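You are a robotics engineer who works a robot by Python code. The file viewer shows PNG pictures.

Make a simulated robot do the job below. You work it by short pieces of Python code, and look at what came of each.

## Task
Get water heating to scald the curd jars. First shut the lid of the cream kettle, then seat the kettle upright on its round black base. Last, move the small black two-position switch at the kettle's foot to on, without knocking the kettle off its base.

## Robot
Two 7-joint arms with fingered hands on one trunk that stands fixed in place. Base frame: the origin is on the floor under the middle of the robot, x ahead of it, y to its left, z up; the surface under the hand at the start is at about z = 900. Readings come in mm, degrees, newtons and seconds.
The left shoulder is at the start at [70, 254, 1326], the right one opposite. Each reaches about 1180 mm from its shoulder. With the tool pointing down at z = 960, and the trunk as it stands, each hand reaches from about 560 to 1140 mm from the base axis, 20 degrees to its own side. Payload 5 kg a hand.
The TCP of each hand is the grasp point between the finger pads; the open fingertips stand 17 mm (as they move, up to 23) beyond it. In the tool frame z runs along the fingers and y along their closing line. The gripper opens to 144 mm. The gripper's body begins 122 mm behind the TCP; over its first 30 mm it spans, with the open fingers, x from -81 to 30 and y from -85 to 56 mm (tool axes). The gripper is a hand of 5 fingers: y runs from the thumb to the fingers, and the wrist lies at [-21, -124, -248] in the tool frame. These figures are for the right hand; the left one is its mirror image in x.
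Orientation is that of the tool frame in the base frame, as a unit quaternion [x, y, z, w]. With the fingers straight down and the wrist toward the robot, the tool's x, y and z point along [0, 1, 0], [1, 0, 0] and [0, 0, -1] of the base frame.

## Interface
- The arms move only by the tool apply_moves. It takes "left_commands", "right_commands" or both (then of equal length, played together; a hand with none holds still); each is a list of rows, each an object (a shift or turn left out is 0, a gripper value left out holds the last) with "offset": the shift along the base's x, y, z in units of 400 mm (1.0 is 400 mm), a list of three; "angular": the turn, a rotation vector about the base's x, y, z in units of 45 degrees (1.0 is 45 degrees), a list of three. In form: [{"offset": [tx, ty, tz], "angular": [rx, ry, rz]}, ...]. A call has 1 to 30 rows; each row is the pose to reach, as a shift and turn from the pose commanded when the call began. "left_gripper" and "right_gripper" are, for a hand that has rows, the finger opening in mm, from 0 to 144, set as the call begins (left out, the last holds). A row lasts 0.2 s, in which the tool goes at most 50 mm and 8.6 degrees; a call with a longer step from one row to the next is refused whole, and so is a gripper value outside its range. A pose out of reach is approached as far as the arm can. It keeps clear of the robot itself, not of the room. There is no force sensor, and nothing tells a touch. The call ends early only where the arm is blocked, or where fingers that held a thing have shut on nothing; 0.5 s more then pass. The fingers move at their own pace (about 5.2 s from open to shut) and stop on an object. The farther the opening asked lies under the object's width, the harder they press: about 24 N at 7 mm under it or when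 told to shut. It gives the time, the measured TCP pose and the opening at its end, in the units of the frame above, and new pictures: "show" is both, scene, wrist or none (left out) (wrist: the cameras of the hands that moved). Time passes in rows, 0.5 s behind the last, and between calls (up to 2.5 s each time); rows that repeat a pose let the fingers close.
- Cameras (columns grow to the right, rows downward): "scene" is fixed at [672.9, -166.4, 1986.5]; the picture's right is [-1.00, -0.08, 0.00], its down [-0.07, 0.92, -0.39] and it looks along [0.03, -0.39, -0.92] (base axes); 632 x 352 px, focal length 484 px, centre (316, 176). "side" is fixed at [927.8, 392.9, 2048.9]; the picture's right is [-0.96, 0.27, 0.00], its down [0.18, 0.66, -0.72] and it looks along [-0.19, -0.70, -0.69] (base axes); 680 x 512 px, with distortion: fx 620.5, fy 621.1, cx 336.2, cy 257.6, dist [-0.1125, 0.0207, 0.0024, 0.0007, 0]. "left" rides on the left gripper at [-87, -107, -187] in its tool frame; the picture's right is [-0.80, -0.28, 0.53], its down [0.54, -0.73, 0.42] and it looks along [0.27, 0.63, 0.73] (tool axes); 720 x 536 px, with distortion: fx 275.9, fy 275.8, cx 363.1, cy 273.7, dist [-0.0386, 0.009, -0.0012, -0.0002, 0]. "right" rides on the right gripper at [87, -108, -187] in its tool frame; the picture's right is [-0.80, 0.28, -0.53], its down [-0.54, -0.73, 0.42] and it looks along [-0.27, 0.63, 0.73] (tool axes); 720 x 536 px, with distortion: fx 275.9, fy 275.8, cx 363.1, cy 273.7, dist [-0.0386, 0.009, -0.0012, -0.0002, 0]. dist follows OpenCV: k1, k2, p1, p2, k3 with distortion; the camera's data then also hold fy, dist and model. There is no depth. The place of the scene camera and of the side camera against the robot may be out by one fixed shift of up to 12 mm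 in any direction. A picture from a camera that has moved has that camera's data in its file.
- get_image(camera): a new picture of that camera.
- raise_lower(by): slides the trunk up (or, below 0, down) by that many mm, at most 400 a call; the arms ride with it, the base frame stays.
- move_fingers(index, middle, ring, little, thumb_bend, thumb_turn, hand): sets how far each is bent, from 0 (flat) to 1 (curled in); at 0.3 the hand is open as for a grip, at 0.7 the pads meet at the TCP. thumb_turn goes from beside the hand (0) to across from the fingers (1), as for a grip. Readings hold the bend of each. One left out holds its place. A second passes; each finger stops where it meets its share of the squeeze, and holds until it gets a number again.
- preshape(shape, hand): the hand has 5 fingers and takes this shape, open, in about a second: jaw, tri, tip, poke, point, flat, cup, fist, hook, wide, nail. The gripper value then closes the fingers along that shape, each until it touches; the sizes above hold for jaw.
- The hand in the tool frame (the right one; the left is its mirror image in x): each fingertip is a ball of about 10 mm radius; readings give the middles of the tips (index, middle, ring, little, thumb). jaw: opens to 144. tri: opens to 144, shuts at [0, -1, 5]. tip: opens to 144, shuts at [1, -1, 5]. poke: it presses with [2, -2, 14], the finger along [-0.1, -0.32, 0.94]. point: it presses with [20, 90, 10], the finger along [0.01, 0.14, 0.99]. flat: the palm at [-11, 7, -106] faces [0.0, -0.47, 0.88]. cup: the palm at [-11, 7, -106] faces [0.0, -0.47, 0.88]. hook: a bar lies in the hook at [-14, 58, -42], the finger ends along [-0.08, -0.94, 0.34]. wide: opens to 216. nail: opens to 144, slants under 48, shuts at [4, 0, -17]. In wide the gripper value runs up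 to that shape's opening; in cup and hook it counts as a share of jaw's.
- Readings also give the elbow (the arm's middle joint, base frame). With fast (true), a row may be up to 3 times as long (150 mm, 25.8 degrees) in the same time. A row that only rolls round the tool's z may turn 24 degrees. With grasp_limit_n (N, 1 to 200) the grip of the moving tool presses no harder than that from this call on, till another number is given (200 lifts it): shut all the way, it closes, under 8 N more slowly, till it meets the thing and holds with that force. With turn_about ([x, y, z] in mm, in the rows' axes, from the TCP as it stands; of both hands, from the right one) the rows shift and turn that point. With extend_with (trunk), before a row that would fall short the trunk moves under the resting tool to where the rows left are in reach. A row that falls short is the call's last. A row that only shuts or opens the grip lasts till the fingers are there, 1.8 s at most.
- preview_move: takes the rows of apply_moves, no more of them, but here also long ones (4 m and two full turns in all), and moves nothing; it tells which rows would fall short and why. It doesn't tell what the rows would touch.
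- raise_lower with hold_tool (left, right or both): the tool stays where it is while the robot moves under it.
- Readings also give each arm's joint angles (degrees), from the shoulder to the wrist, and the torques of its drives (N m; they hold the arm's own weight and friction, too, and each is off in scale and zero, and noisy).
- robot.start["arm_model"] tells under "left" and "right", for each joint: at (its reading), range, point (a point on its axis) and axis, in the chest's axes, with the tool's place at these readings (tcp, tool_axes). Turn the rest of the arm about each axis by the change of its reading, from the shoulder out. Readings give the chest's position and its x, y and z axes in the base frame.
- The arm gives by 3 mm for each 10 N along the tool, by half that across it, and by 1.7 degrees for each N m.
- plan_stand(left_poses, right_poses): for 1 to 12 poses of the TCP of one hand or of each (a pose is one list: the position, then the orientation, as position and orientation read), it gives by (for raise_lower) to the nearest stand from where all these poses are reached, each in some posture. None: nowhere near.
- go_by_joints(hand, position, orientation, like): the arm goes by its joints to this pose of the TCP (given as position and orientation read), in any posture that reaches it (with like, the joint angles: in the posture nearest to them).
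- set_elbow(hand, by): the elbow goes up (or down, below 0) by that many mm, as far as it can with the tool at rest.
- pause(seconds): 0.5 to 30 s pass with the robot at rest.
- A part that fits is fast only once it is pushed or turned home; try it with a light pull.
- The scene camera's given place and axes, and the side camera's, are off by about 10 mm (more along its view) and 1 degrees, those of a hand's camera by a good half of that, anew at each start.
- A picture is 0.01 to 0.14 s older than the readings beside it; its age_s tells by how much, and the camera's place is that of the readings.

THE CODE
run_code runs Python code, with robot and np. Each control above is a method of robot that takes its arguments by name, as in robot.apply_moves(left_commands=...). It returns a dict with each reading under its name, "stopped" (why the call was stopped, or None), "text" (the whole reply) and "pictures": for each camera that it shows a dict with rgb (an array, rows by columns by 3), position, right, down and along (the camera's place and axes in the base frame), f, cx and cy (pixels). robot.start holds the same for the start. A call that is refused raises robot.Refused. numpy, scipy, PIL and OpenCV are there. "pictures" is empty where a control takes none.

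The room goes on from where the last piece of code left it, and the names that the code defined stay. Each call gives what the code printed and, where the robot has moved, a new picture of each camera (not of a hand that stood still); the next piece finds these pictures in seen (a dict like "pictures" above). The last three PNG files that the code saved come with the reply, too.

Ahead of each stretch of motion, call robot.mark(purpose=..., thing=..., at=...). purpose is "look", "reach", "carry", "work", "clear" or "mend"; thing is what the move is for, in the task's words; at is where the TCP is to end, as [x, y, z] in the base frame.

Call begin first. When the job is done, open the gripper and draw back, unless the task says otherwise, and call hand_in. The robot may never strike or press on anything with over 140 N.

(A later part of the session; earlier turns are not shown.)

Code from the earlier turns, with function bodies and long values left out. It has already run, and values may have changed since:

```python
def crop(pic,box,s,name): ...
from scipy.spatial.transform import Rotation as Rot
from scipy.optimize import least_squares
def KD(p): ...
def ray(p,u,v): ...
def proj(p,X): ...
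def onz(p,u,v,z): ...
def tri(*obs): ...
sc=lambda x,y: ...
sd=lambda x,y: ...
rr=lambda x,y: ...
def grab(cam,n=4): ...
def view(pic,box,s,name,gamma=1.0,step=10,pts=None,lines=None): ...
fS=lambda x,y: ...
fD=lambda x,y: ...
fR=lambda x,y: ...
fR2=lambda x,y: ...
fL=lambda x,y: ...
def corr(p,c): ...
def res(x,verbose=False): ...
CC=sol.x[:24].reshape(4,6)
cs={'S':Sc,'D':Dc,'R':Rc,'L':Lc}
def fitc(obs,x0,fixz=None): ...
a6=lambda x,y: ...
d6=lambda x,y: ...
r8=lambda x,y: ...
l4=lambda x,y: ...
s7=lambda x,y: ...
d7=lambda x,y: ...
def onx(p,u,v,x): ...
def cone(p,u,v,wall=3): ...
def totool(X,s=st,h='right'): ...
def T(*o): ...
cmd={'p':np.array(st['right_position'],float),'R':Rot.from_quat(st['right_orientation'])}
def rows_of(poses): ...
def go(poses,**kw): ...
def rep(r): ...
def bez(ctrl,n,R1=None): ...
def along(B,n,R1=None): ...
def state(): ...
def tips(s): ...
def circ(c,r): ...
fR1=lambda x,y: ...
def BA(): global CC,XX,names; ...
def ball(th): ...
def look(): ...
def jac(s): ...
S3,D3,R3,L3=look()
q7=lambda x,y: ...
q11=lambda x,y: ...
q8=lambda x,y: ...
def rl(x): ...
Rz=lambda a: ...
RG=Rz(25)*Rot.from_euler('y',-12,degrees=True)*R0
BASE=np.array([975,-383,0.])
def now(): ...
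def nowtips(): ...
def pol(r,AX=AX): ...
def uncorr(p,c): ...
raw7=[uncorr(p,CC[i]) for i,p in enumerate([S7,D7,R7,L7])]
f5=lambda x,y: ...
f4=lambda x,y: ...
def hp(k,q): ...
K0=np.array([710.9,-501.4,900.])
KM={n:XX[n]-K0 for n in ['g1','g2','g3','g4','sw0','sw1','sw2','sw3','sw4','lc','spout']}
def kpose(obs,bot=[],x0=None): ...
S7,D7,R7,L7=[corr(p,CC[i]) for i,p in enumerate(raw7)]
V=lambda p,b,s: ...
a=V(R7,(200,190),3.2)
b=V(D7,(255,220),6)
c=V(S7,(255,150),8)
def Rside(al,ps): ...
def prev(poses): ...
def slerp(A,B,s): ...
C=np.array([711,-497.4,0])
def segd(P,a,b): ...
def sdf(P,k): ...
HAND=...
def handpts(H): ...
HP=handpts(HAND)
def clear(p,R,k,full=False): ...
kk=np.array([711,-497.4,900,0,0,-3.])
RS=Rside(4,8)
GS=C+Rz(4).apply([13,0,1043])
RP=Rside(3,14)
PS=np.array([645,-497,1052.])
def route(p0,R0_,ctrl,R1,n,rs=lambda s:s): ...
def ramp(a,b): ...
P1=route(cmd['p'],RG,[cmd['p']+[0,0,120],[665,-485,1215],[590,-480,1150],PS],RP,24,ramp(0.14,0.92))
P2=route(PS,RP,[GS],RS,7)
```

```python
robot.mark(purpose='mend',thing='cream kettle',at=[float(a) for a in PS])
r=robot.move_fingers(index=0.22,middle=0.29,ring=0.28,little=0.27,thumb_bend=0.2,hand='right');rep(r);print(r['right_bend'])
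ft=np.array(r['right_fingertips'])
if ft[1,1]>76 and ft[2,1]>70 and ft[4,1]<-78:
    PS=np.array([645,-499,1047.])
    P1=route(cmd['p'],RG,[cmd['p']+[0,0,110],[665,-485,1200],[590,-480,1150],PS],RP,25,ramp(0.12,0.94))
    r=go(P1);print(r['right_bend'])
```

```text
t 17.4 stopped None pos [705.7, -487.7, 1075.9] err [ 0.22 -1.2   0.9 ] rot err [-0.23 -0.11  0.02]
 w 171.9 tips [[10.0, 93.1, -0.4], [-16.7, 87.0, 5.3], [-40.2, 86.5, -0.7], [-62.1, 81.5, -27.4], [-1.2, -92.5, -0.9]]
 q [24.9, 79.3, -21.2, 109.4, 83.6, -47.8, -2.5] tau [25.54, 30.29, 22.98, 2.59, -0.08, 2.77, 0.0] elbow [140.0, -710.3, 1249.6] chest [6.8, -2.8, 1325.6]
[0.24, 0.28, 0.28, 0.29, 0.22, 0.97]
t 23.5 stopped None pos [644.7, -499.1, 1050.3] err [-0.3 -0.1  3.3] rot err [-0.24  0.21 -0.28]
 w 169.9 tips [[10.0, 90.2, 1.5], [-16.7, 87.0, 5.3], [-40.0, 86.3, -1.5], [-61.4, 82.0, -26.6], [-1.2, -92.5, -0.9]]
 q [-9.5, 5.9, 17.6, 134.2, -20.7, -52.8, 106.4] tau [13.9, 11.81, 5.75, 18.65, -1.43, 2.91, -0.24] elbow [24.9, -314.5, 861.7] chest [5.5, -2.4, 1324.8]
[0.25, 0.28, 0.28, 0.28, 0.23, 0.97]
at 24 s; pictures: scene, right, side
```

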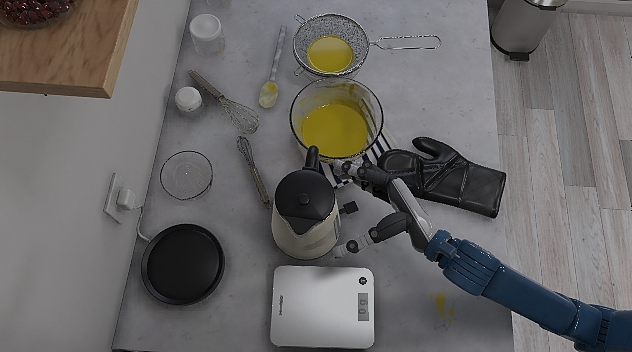

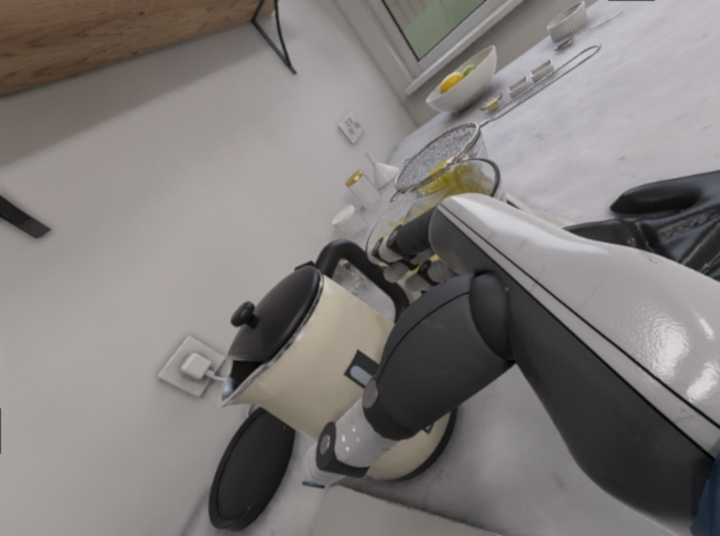

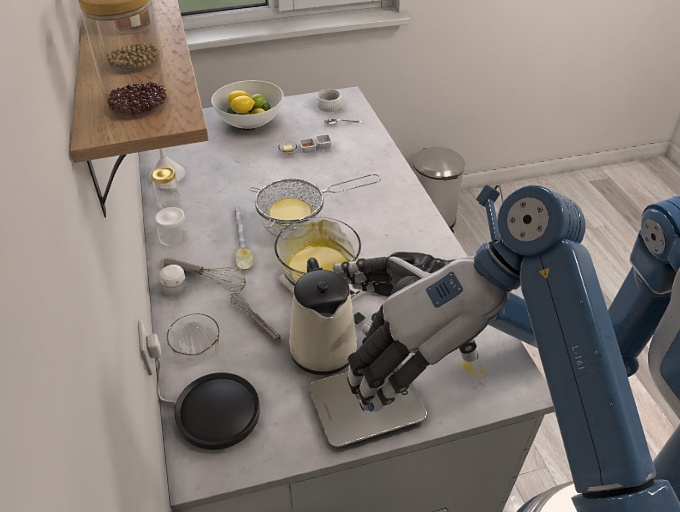

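```python
print('edge',onz(cs['S'],510,340,900),onz(cs['S'],490,30,900))
r8_=r
r=robot.raise_lower(by=150,hold_tool='right');rep(r);print(r['left_position'])
S8,D8,R8,L8=look()
view(R8,(200,190,480,500),3.6,'a.png',0.6,20,pts=tips(r))
view(S8,(260,130,400,275),7,'b.png',0.6,10,pts=tips(r))
```

```text
edge [ 259.81 -284.72  900.  ] [  253.2  -1108.63   900.  ]
t 26.2 stopped None pos [643.9, -499.2, 1047.7] err [-1.1 -0.2  0.7] rot err [-0.31  0.21 -0.19]
 w 169.9 tips [[10.0, 90.2, 1.5], [-16.7, 87.0, 5.3], [-40.0, 86.3, -1.5], [-61.4, 82.0, -26.6], [-1.2, -92.5, -0.9]]
 q [-14.6, -2.3, 19.4, 119.3, -30.6, -30.4, 114.0] tau [11.76, 7.58, 2.65, 19.38, -1.59, 2.67, -0.5] elbow [-16.0, -247.0, 1015.1] chest [7.2, -2.1, 1475.5]
[681.0, -82.1, 1499.1]
at 26 s; pictures: scene, left, side, a.png, b.png
```

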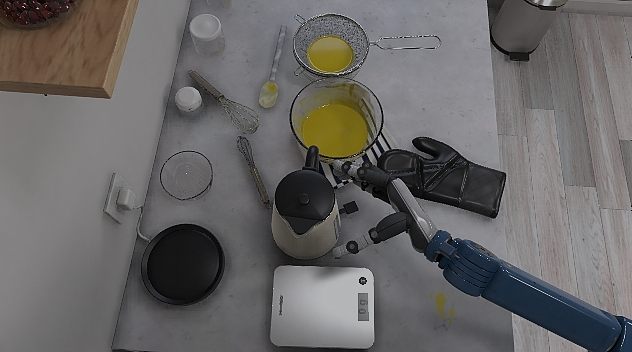

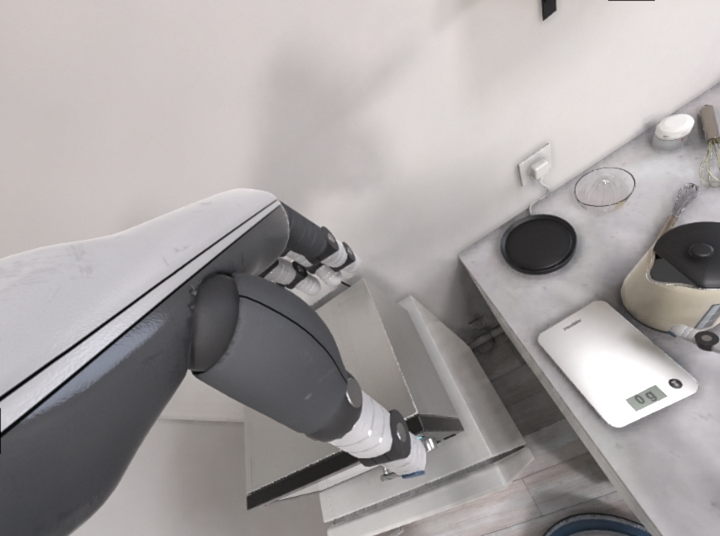

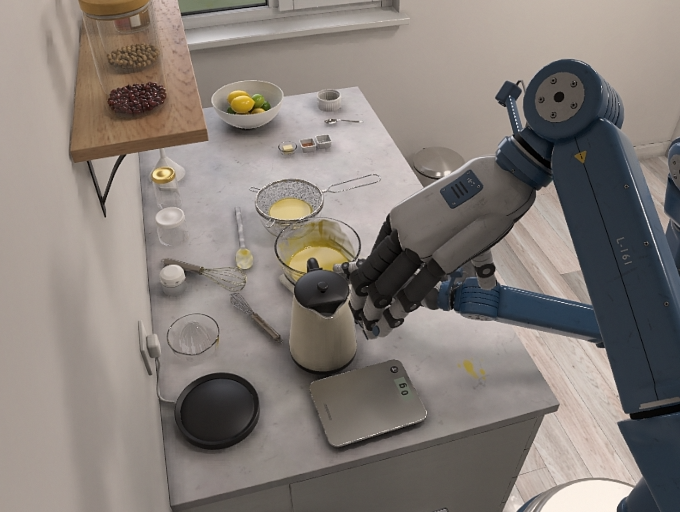

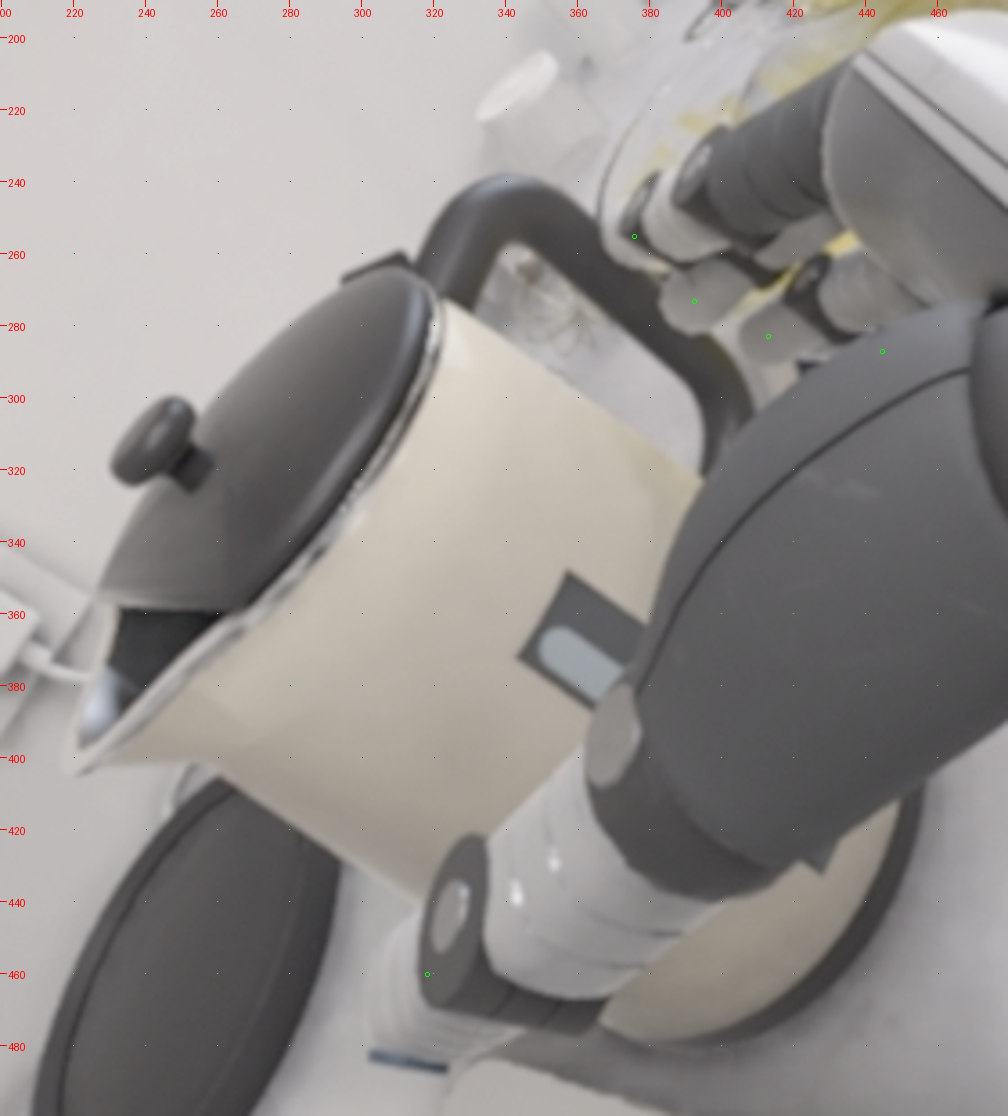

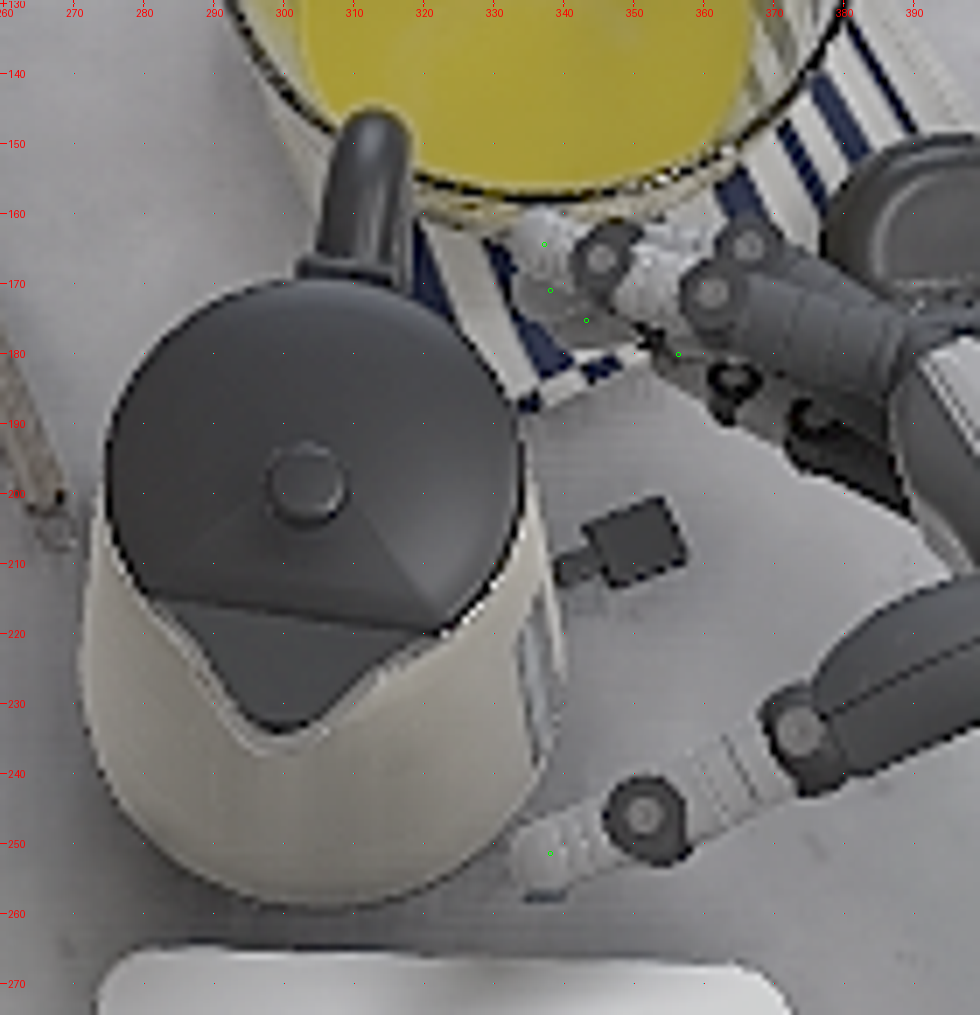

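```python
r8s=r
a=V(R8,(200,190),3.6);c=V(S8,(260,130),7)
k8=kpose([('g1',*a(514,657)),('g2',*a(569,569)),('g4',*a(824,876)),('lc',*a(97,592)),('spout',*a(80,752)),
('sw1',*c(663,495)),('sw2',*c(689,562)),('sw4',*c(612,590)),('sw3',*c(582,524)),('spout',*c(280,736)),('lc',*c(147,593))],
[c(320,911),c(170,858),c(480,850),a(924,820),a(850,985),a(720,1058)])
for n,u,v in [('iDIP',(642,208),(603,257)),('iPIP',(697,165),(710,290)),('thIP',(450,915),(645,815)),('thMCP',(613,735),(797,731)),('mDIP',(812,278),(0,0))][:4]:
    X,e=tri(a(*u),c(*v));print(n,totool(X,r),e)
print('mPIP',totool(onz(*c(747,245),1056),r))
Rk=Rot.from_rotvec(np.radians(k8[3:]))
def onk(o,xo=0):
    o,d=ray(*o);n=Rk.apply([1,0,0]);X=o+d*((k8[:3]+n*xo-o)@n)/(d@n);return Rk.inv().apply(X-k8[:3]).round(1)
for q in [(478,305),(492,265),(515,240),(560,265),(620,320),(690,385),(440,215),(500,173),(590,215)]: print(q,onk(a(*q)),onk(a(*q),-6))
for q in [(68,770),(130,765),(200,765),(300,825)]: print('spout',onk(a(*q)))
print('handle width',onz(*c(325,200),1080),onz(*c(405,205),1080))
```

```text
kettle [ 711.23 -495.27  898.99    0.76    0.53   -3.3 ] res [  1.7   0.2   0.2   0.3   9.1 -25.1  -1.1   0.8  -0.1  -0.8   0.    0.4   0.4   0.2   0.3   0.6   0.1   1.   -1.2  -0.1  -0.7  -0.2  -1.   -0.2
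  -1.7   2.3   3.2   1.5]
iDIP [ 18.5  80.6 -17.8] [0.1, 0.1]
iPIP [ 22.3  66.3 -50.5] [0.4, 0.4]
thIP [ 12.2 -86.5 -30.2] [0.6, 0.6]
thMCP [ 18.1 -66.1 -73. ] [0.8, 0.8]
mPIP [ -6.3  92.7 -56.8]
(478, 305) [  0.  -78.3 165.9] [ -6.  -74.1 168.5]
(492, 265) [ -0.  -93.3 168.8] [ -6.  -88.8 171.4]
(515, 240) [  -0.  -107.3  166.3] [  -6.  -102.4  169. ]
(560, 265) [  -0.  -113.7  147.1] [  -6.  -108.7  150.3]
(620, 320) [  -0.  -115.9  115.4] [  -6.  -110.8  119.3]
(690, 385) [  -0.  -118.4   74.5] [  -6.  -113.2   79.5]
(440, 215) [ -0.  -92.9 192.5] [ -6.  -88.4 194.5]
(500, 173) [  -0.  -122.8  183.3] [  -6.  -117.6  185.6]
(590, 215) [  -0.  -140.   146.1] [  -6.  -134.3  149.3]
spout [ -0.   81.7 193.2]
spout [ -0.   75.3 182. ]
spout [ -0.   68.6 167.5]
spout [  0.   69.2 136.7]
handle width [ 717.45 -587.44 1080.  ] [ 693.99 -587.78 1080.  ]
at 26 s; pictures: none, as the robot has not moved
```

```python
RS=Rside(2,3);GS=np.array([724.5,-498.5,1042.])
robot.mark(purpose='reach',thing='cream kettle',at=[float(a) for a in GS])
P2=route(cmd['p'],cmd['R'],[[675,-499.5,1041],GS],RS,8,ramp(0,0.7))
print(prev(P2))
r=go(P2);print(r['right_bend'])
S9,D9,R9,L9=look()
view(R9,(180,160,520,536),3,'a.png',0.6,20,pts=tips(r))
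view(S9,(255,130,395,275),7,'b.png',0.6,10,pts=tips(r))
```

```text
every row is in reach
t 28.5 stopped None pos [725.6, -498.2, 1043.7] err [1.1 0.3 1.7] rot err [ 0.05  0.24 -0.06]
 w 169.9 tips [[10.0, 90.2, 1.5], [-16.7, 87.0, 5.3], [-40.0, 86.3, -1.5], [-62.0, 81.9, -28.6], [-1.2, -92.5, -0.9]]
 q [-5.4, -3.3, 19.0, 105.3, -55.5, -19.3, 141.4] tau [18.27, 7.32, 1.03, 20.49, -1.37, 2.22, -0.33] elbow [57.8, -240.2, 1007.7] chest [6.8, -1.7, 1475.5]
[0.25, 0.28, 0.28, 0.28, 0.23, 0.97]
at 28 s; pictures: scene, right, side, a.png, b.png
```

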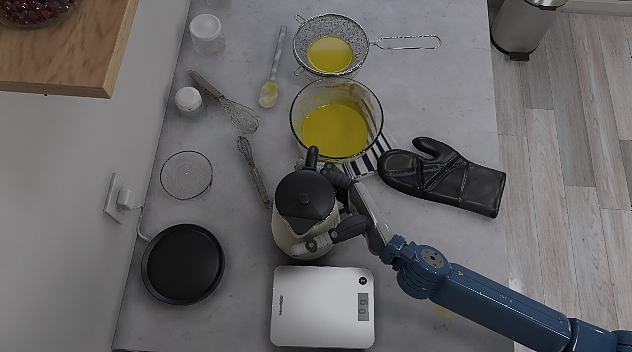

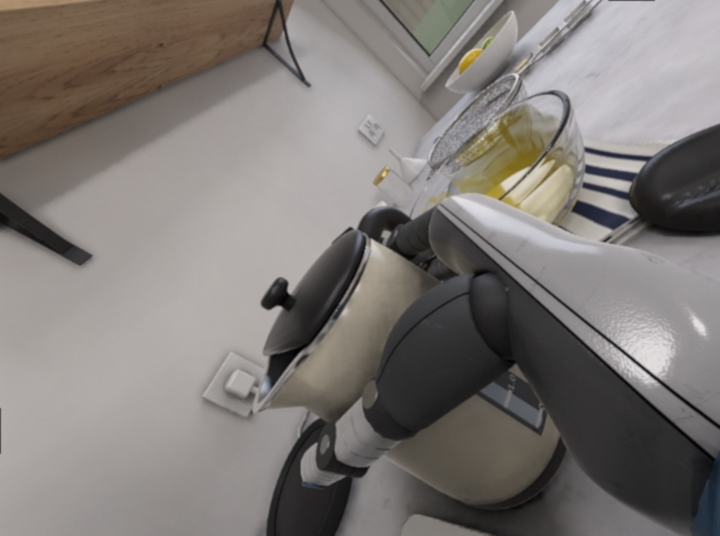

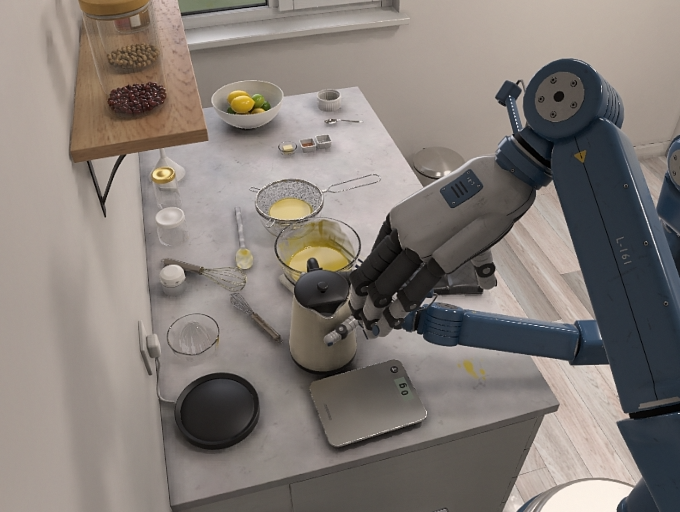

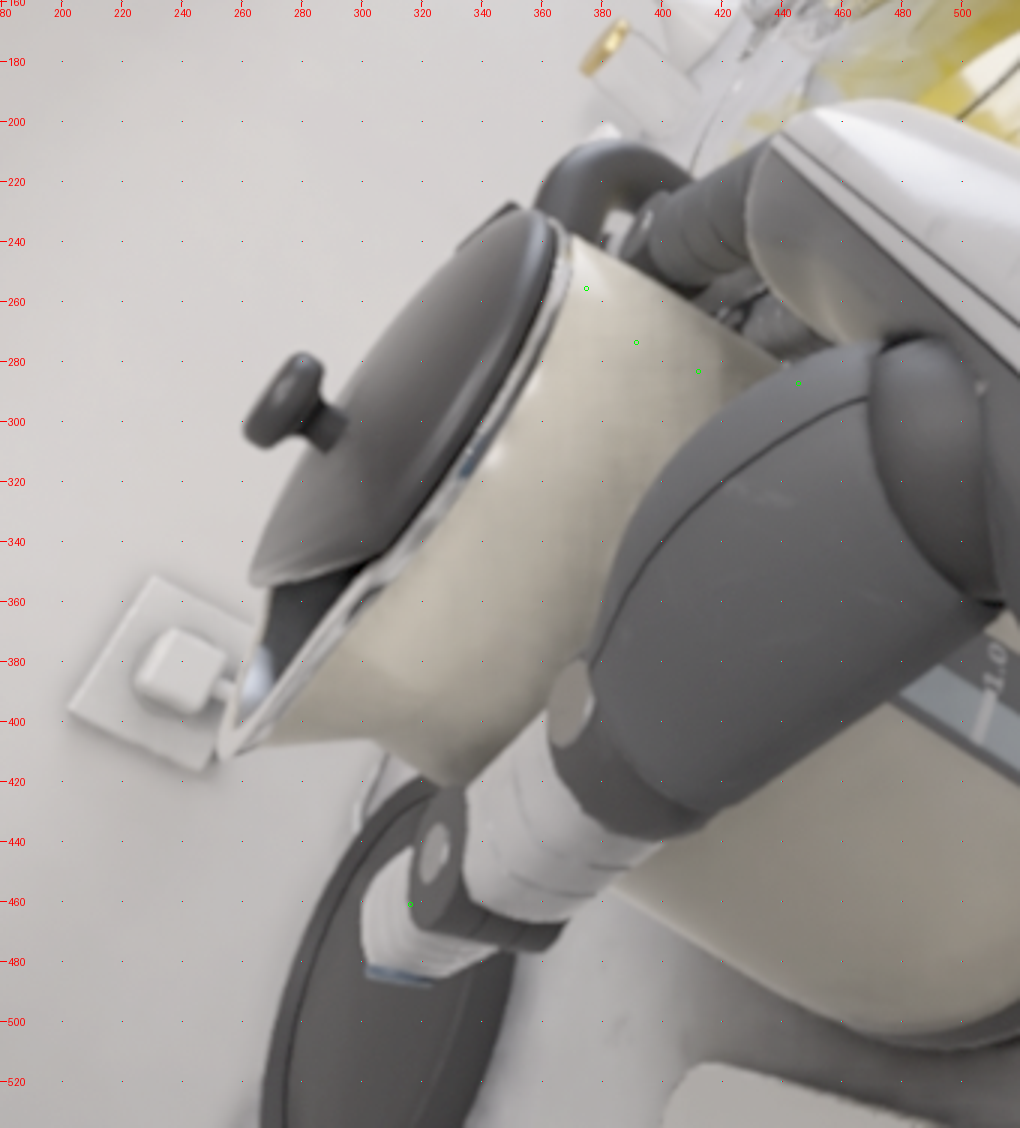

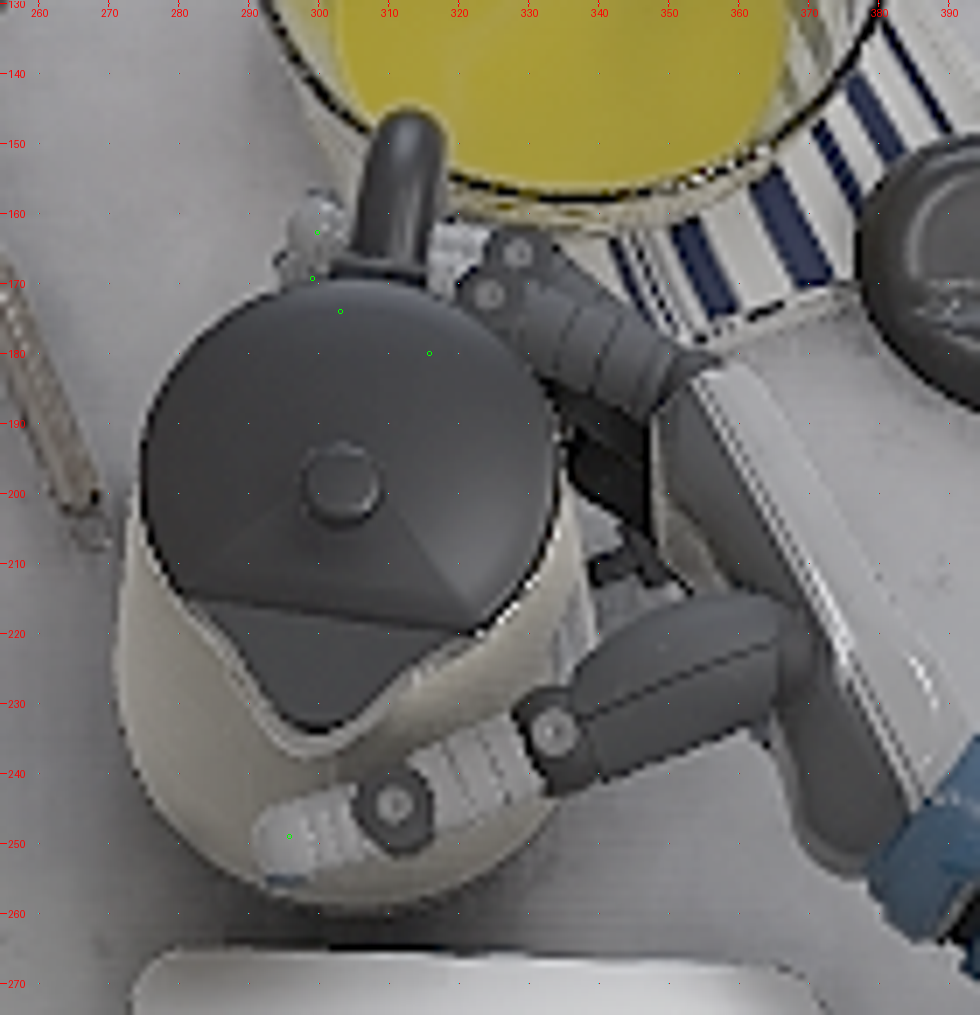

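```python
r9=r
r=go([(cmd['p'],cmd['R'])],right_gripper=0);print(r['right_bend'])
C=np.array([711.2,-496.5,0]);pol(r,C)
S10,D10,R10,L10=look()
view(R10,(180,160,580,536),2.6,'a.png',0.6,20,pts=tips(r))
view(S10,(255,130,395,275),7,'b.png',0.6,10,pts=tips(r))
```

```text
t 30.2 stopped None pos [724.7, -495.5, 1044.1] err [0.2 3.  2.1] rot err [-0.12  0.32 -0.05]
 w 124.2 tips [[7.9, 76.6, 6.9], [-16.5, 69.3, 5.7], [-39.3, 72.2, -0.3], [-60.6, 78.6, -26.2], [0.4, -73.8, 3.5]]
 q [-5.4, -3.7, 19.3, 105.2, -56.2, -18.9, 141.6] tau [19.59, 8.23, 3.34, 21.64, -1.33, 1.73, -0.1] elbow [61.8, -232.1, 1005.3] chest [7.8, -0.7, 1475.4]
[0.32, 0.37, 0.36, 0.32, 0.36, 0.98]
[ 734.65 -571.79 1051.73] 78.9 -73.0
[ 731.79 -564.63 1027.42] 71.2 -73.0
[ 724.58 -567.82 1005.02] 72.6 -79.0
[ 697.72 -575.17  985.27] 79.8 -100.0
[ 725.71 -421.62 1044.16] 76.3 79.0
at 30 s; pictures: scene, right, side, a.png, b.png
```

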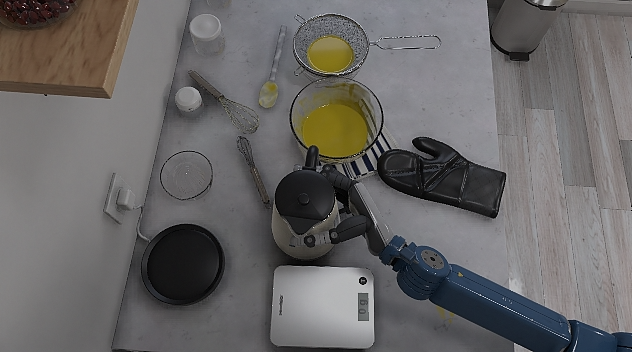

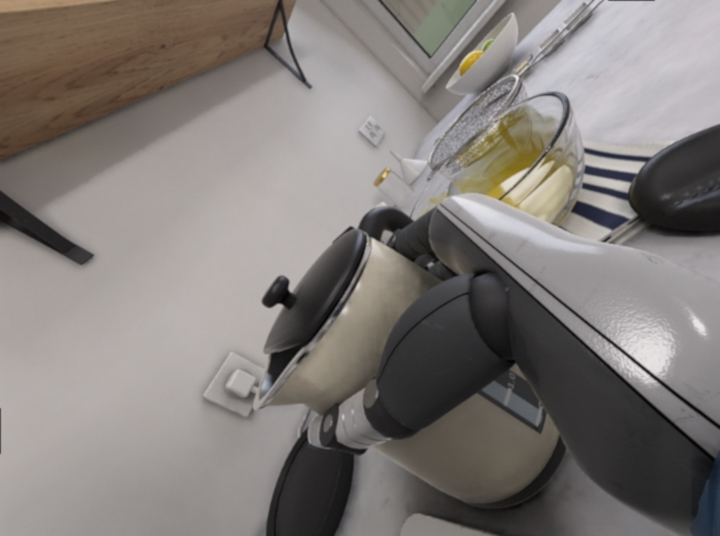

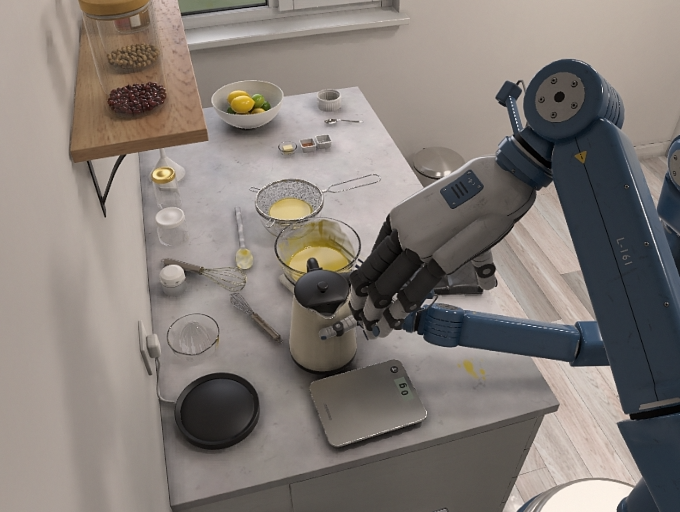

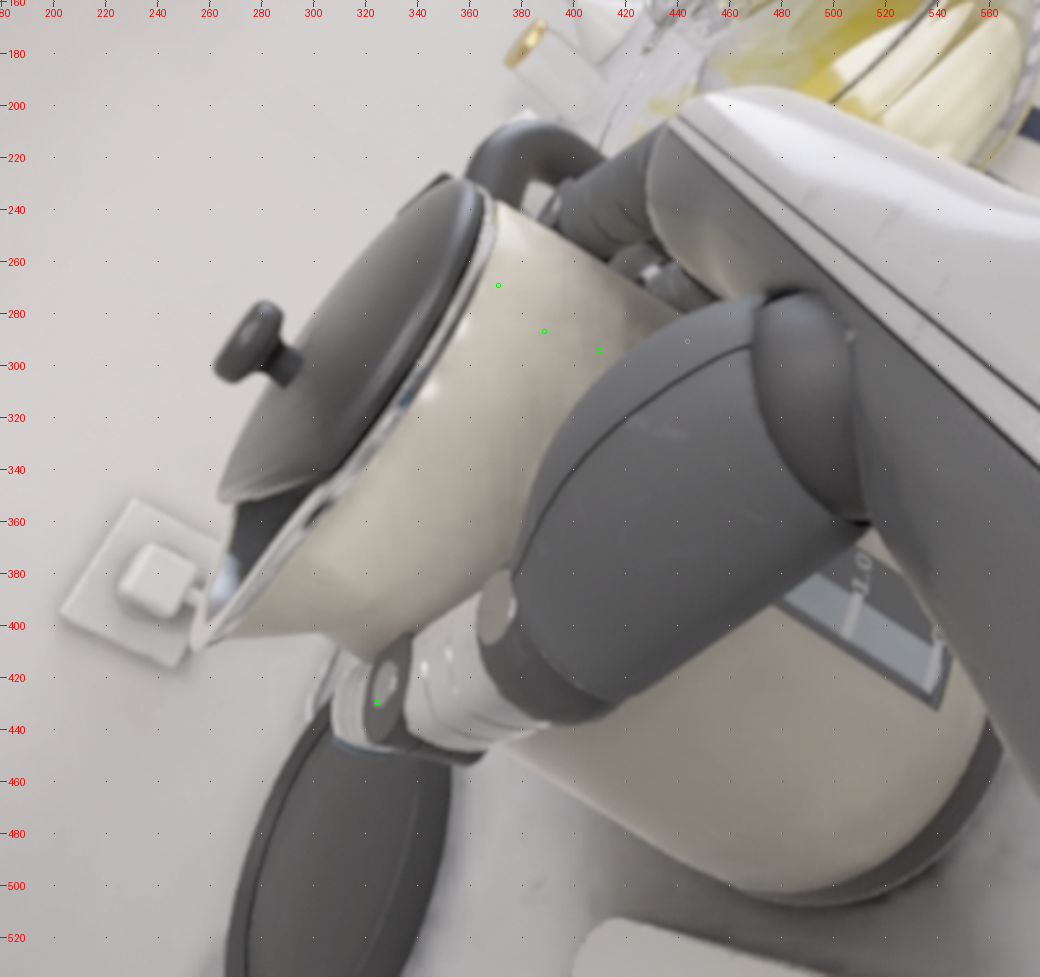

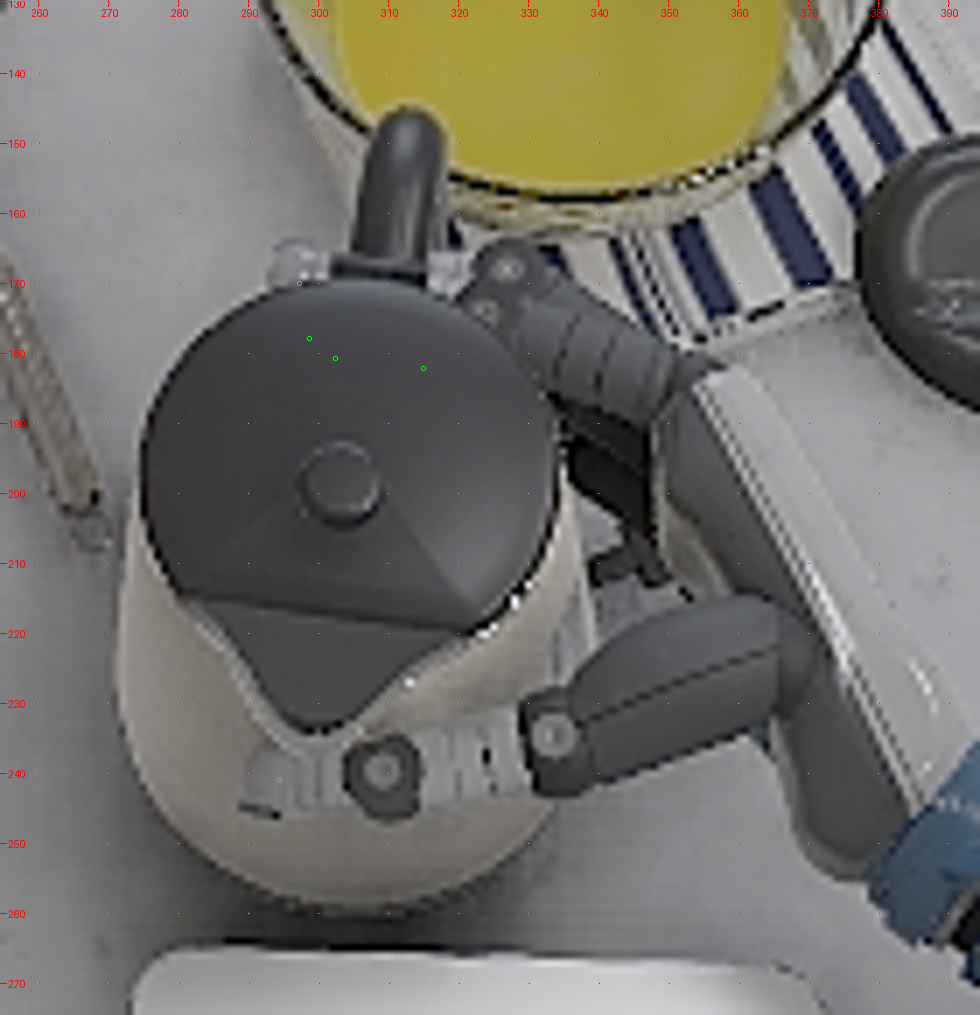

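```python
r10=r
robot.mark(purpose='carry',thing='cream kettle',at=[988.,-384.,1060.])
r=go(along([cmd['p'],cmd['p']+[3,4,22]],5));print(r['right_bend'])
S11,D11,R11,L11=look()
view(R11,(180,160,580,536),2.6,'a.png',0.6,20,pts=tips(r))
view(D11,(255,220,385,390),6,'b.png',0.6,10)
view(S11,(255,130,395,275),7,'c.png',0.6,10,pts=tips(r))
```

```text
t 32.0 stopped None pos [728.3, -494.5, 1065.4] err [0.8 0.  1.4] rot err [-0.12  0.24 -0.21]
 w 123.6 tips [[6.5, 74.0, 5.7], [-17.3, 67.9, 5.4], [-39.6, 70.7, 0.1], [-62.3, 75.6, -23.6], [-0.8, -72.8, 3.8]]
 q [-6.3, 0.4, 15.2, 107.8, -54.8, -24.8, 143.1] tau [27.64, 12.19, 3.02, 29.4, -2.67, 4.0, 0.11] elbow [53.2, -267.3, 1008.4] chest [8.0, -3.1, 1475.1]
[0.34, 0.38, 0.36, 0.35, 0.36, 0.98]
at 32 s; pictures: scene, right, side, a.png, b.png, c.png
```

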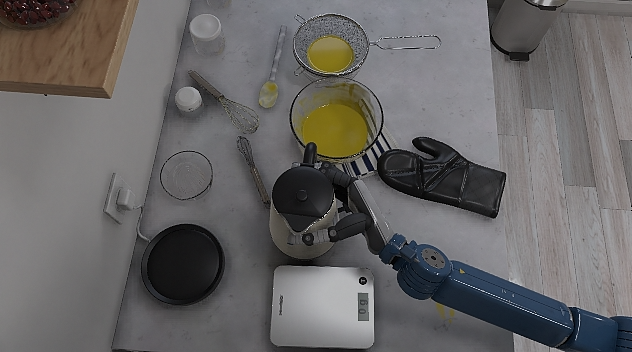

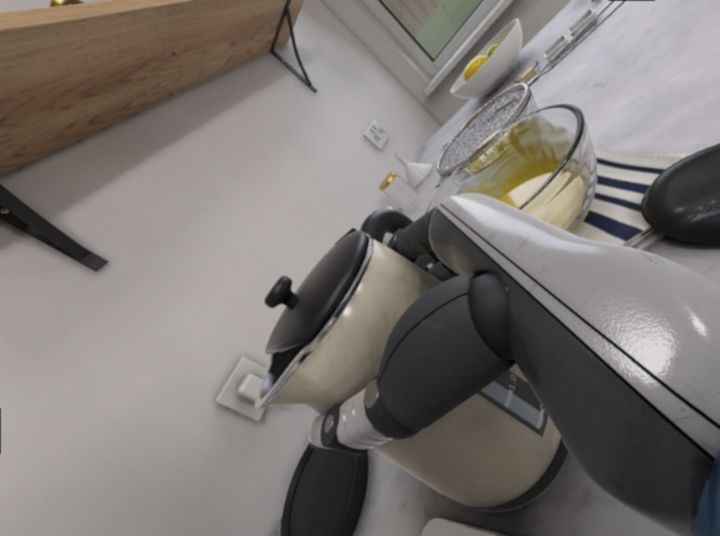

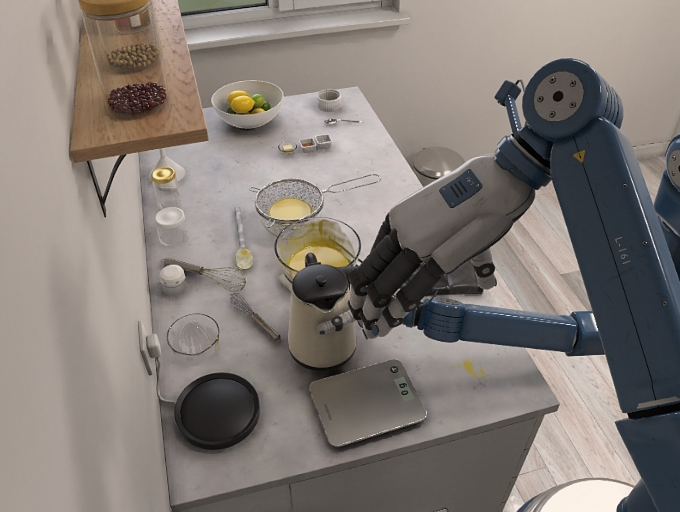

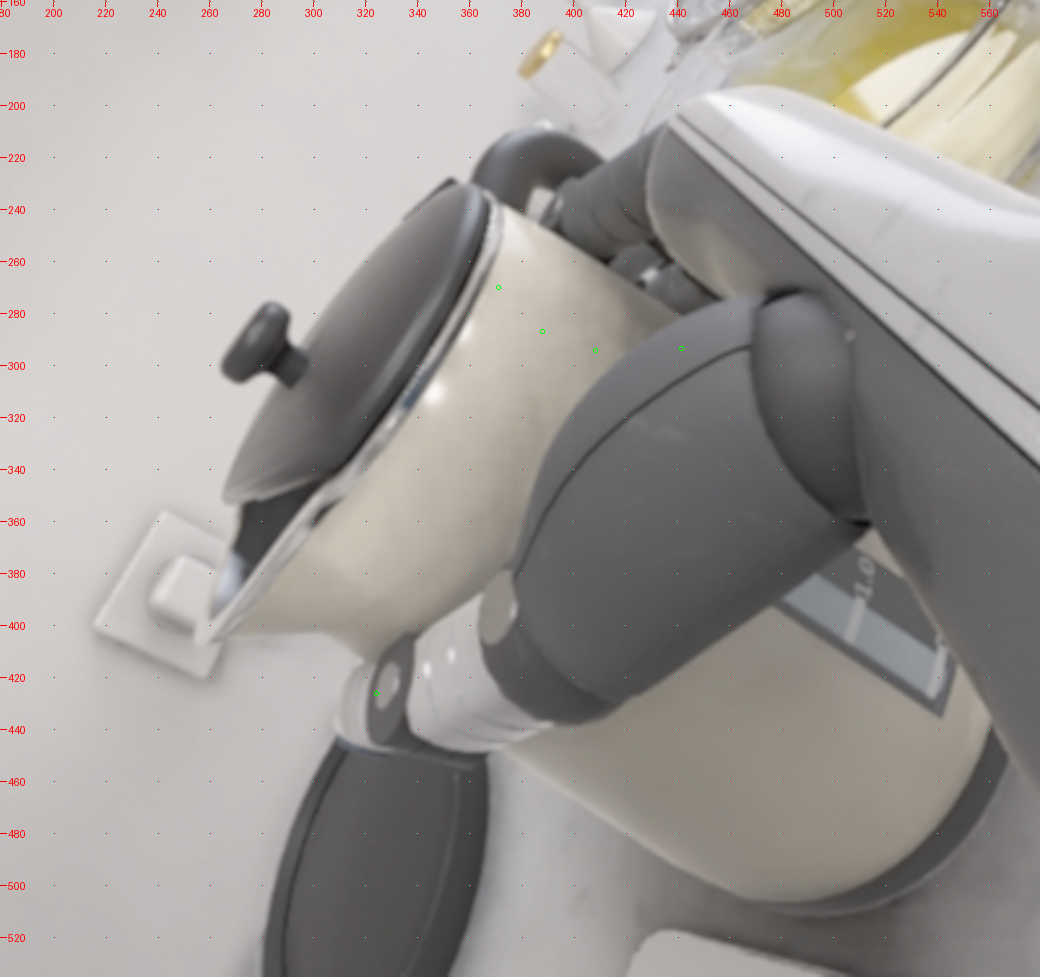

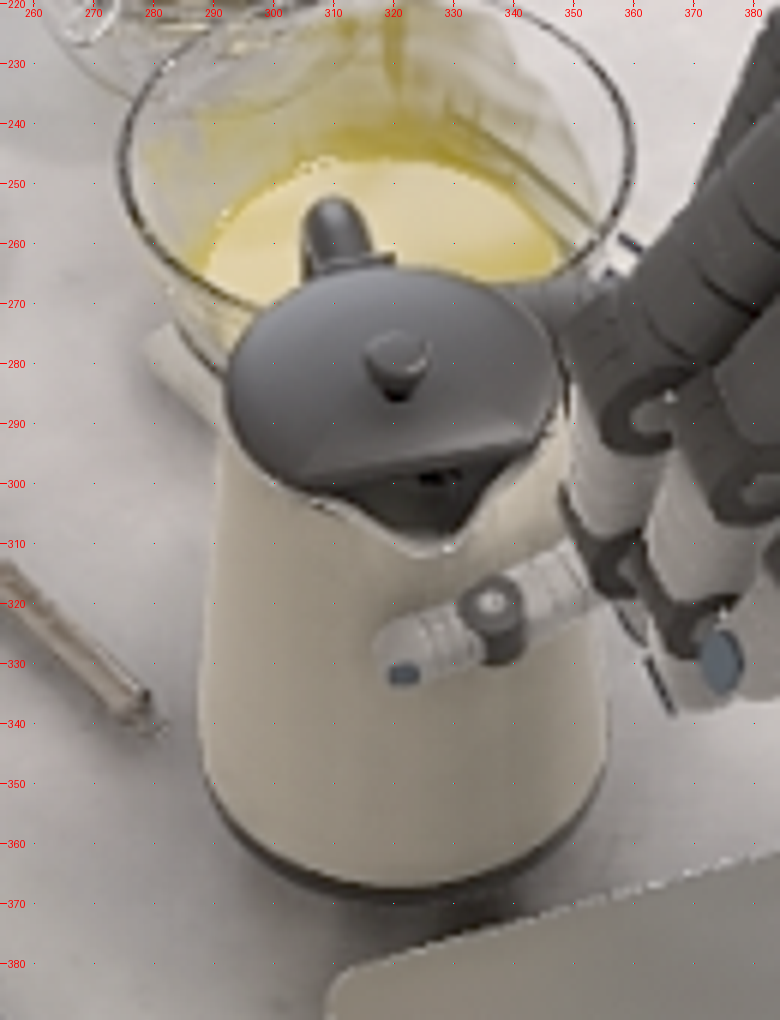

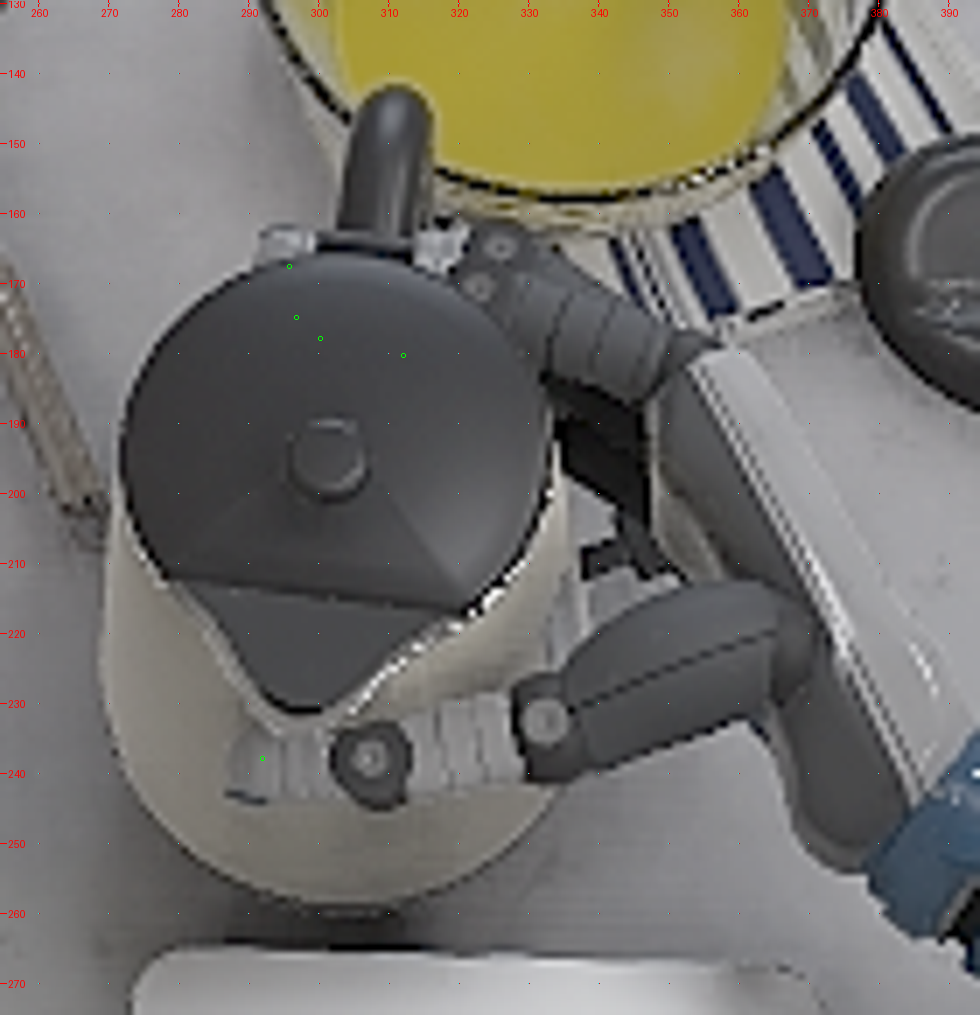

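```python
r11=r
q9=V(corr(uncorr(R3,np.array([0.98,3.87,-2.21,0.96,0.39,0.28])),CC[2]),(250,150),9)
a8=V(R8,(200,190),3.6);a9=V(R9,(180,160),3)
O_top=[s7(110,440),s7(420,130),s7(200,230),s7(620,205),s7(180,620),d7(103,400),d7(430,122),d7(640,210),d7(200,205),l4(80,350),l4(290,195),l4(410,240),l4(150,240),q9(370,108),q9(210,160),q9(560,155),q9(760,290),q9(860,480),a8(150,835),a8(75,955),a8(35,1080),a9(370,825),a9(295,940),a9(263,1070)]
O_low=[d7(370,662),d7(250,635),d7(520,628),d7(640,525),l4(230,470),l4(330,448),l4(400,395),s7(701,400),s7(660,550),s7(560,660),q9(120,390),q9(200,570),q9(400,735),q9(600,788),a8(338,900),a8(310,1010),a8(260,1100),a9(512,1010),a9(480,1120)]
O_in=[s7(155,440),s7(420,170),s7(230,250),s7(590,225),s7(210,590),s7(660,400),s7(390,665),d7(145,420),d7(420,160),d7(620,235),d7(230,230),l4(103,345),l4(290,215),l4(400,260),l4(170,250),q9(400,162),q9(600,220),q9(760,360),a8(170,850),a8(95,975),a8(62,1080),a9(385,840),a9(315,950),a9(287,1080)]
for O in (O_top,O_low,O_in): print(fitc(O,[975,-383,915,85]))
a=V(R11,(180,160),2.6);b=V(D11,(255,220),6);c=V(S11,(255,130),7)
k11=kpose([('g3',*a(944,719)),('lc',*a(223,499)),('spout',*a(212,622)),('spout',*b(432,540)),('spout',*c(300,715)),('lc',*c(166,575))],
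[c(330,906),c(190,853),c(490,862),c(105,720),b(400,905),b(280,865),b(540,858),a(820,916),a(950,870),a(1005,775)],k8)
view(R8,(195,395,315,536),7,'a.png',0.45,10)
```

```text
(array([ 977.4, -386.4,  918.5,   91.8]), array([-1.4, -0.4, -0.7,  0. , -2.2, -3.9,  2.4,  0.9,  1.1,  1.8,  0.3, -3.2,  1.6,  4.6,  1.6,  5. ,  6.6, -1.2,  1.3, -2.5, -8.8, -4.2,  5.5,
       -4.3]))
(array([ 974.4, -384.6,  894.4,   84.2]), array([-0.7,  0.4, -1.4, -1.9, -2. , -3. , -2.1,  3.8,  2.6,  3.4,  2.4, -2.7, -4. , -1.9,  3.2,  1.6, -3. ,  1.5,  3.6]))
(array([ 977.8, -388. ,  910.3,   81.3]), array([-2.3, -2.6, -0.2, -1.1, -2.1, -0.8, -1. , -5.3,  2.6,  3.5,  1. ,  1.7,  1. , -1.5,  2.3,  7.4,  9.9,  6.7, -2.2, -5.9, -5.9, -4.3,  3.2,
       -3.8]))
kettle [ 712.5  -491.41  919.84    1.14    0.84   -2.76] res [ 0.   0.3 -0.9 -0.2  0.6 -0.5  1.1  1.  -0.5  0.9 -0.4  0.1 -0.9  0.6 -1.6  3.1  0.3 -1.2 -1.6  1.4  2.9  1.6]
at 32 s; pictures: a.png
```

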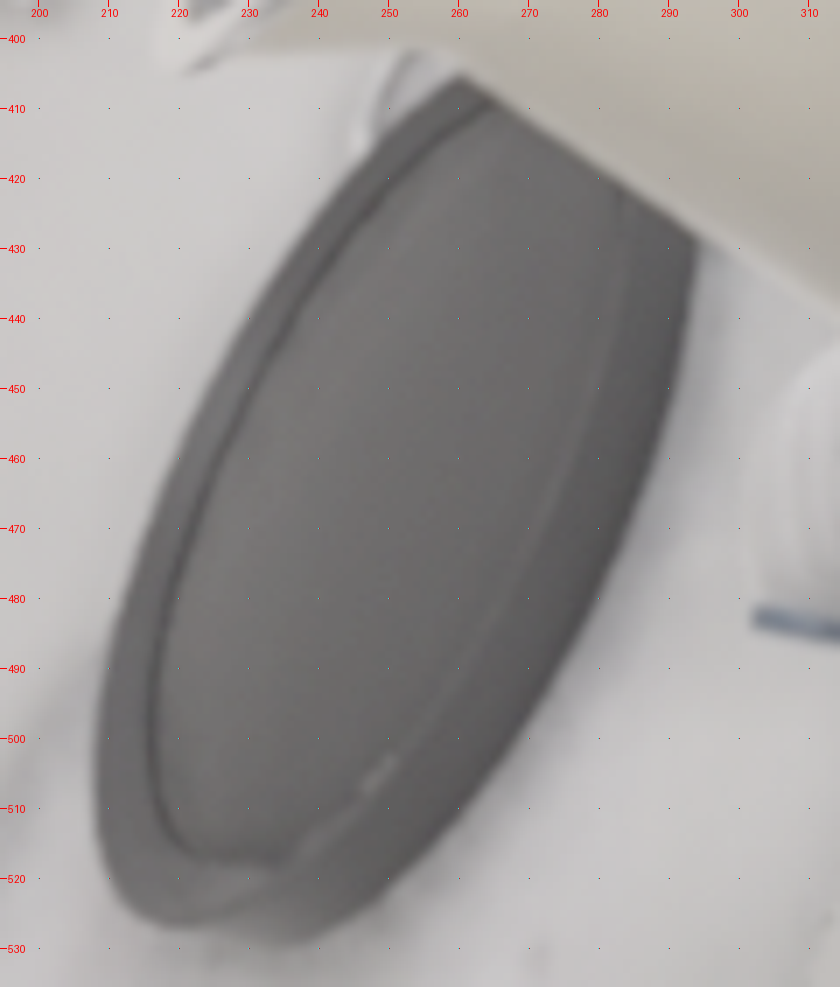

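```python
d=np.array([975.5-713.2,-384.5+493,0])
tgt=cmd['p']+d+[0,0,18]
P3=bez([cmd['p']+[5,4,55],tgt+[-25,-10,40],tgt],16)
print(np.array([p for p,_ in P3])-cmd['p']+k11[:3]);t=prev(P3);print(t)
robot.mark(purpose='carry',thing='cream kettle',at=[float(a) for a in tgt-[0,0,21]])
if 'every row' in t:
    r=go(P3);print(r['right_bend'])
    S12,D12,R12,L12=look()
    view(S12,(85,175,265,320),6,'a.png',0.5,10)
    view(D12,(145,290,290,460),7,'b.png',0.5,10)
    view(L12,(470,130,620,290),7,'c.png',0.5,10)
```

```text
[[ 712.97 -491.12  922.71]
 [ 716.52 -489.4   930.33]
 [ 726.17 -485.15  939.5 ]
 [ 741.77 -478.5   947.73]
 [ 762.08 -470.    954.4 ]
 [ 785.87 -460.12  959.43]
 [ 812.02 -449.33  962.82]
 [ 839.37 -438.09  964.6 ]
 [ 866.79 -426.86  964.8 ]
 [ 893.13 -416.09  963.49]
 [ 917.3  -406.23  960.73]
 [ 938.28 -397.7   956.64]
 [ 955.08 -390.88  951.41]
 [ 966.85 -386.11  945.48]
 [ 973.11 -383.59  940.12]
 [ 974.8  -382.91  937.84]]
every row is in reach
t 36.3 stopped None pos [989.2, -386.0, 1082.7] err [-0.6  0.   0.7] rot err [-0.12  0.24 -0.21]
 w 125.6 tips [[7.9, 78.0, 6.0], [-16.6, 67.6, 6.2], [-40.0, 70.3, 1.5], [-61.2, 78.4, -26.3], [-0.6, -76.4, 4.6]]
 q [24.5, -1.7, 4.4, 72.8, -78.4, -32.7, 161.6] tau [52.1, 4.88, -1.68, 29.14, -3.65, 1.82, 0.02] elbow [297.3, -241.4, 1064.5] chest [11.5, -2.9, 1475.4]
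[0.31, 0.38, 0.37, 0.33, 0.36, 0.98]
at 36 s; pictures: scene, right, side, a.png, b.png, c.png
```

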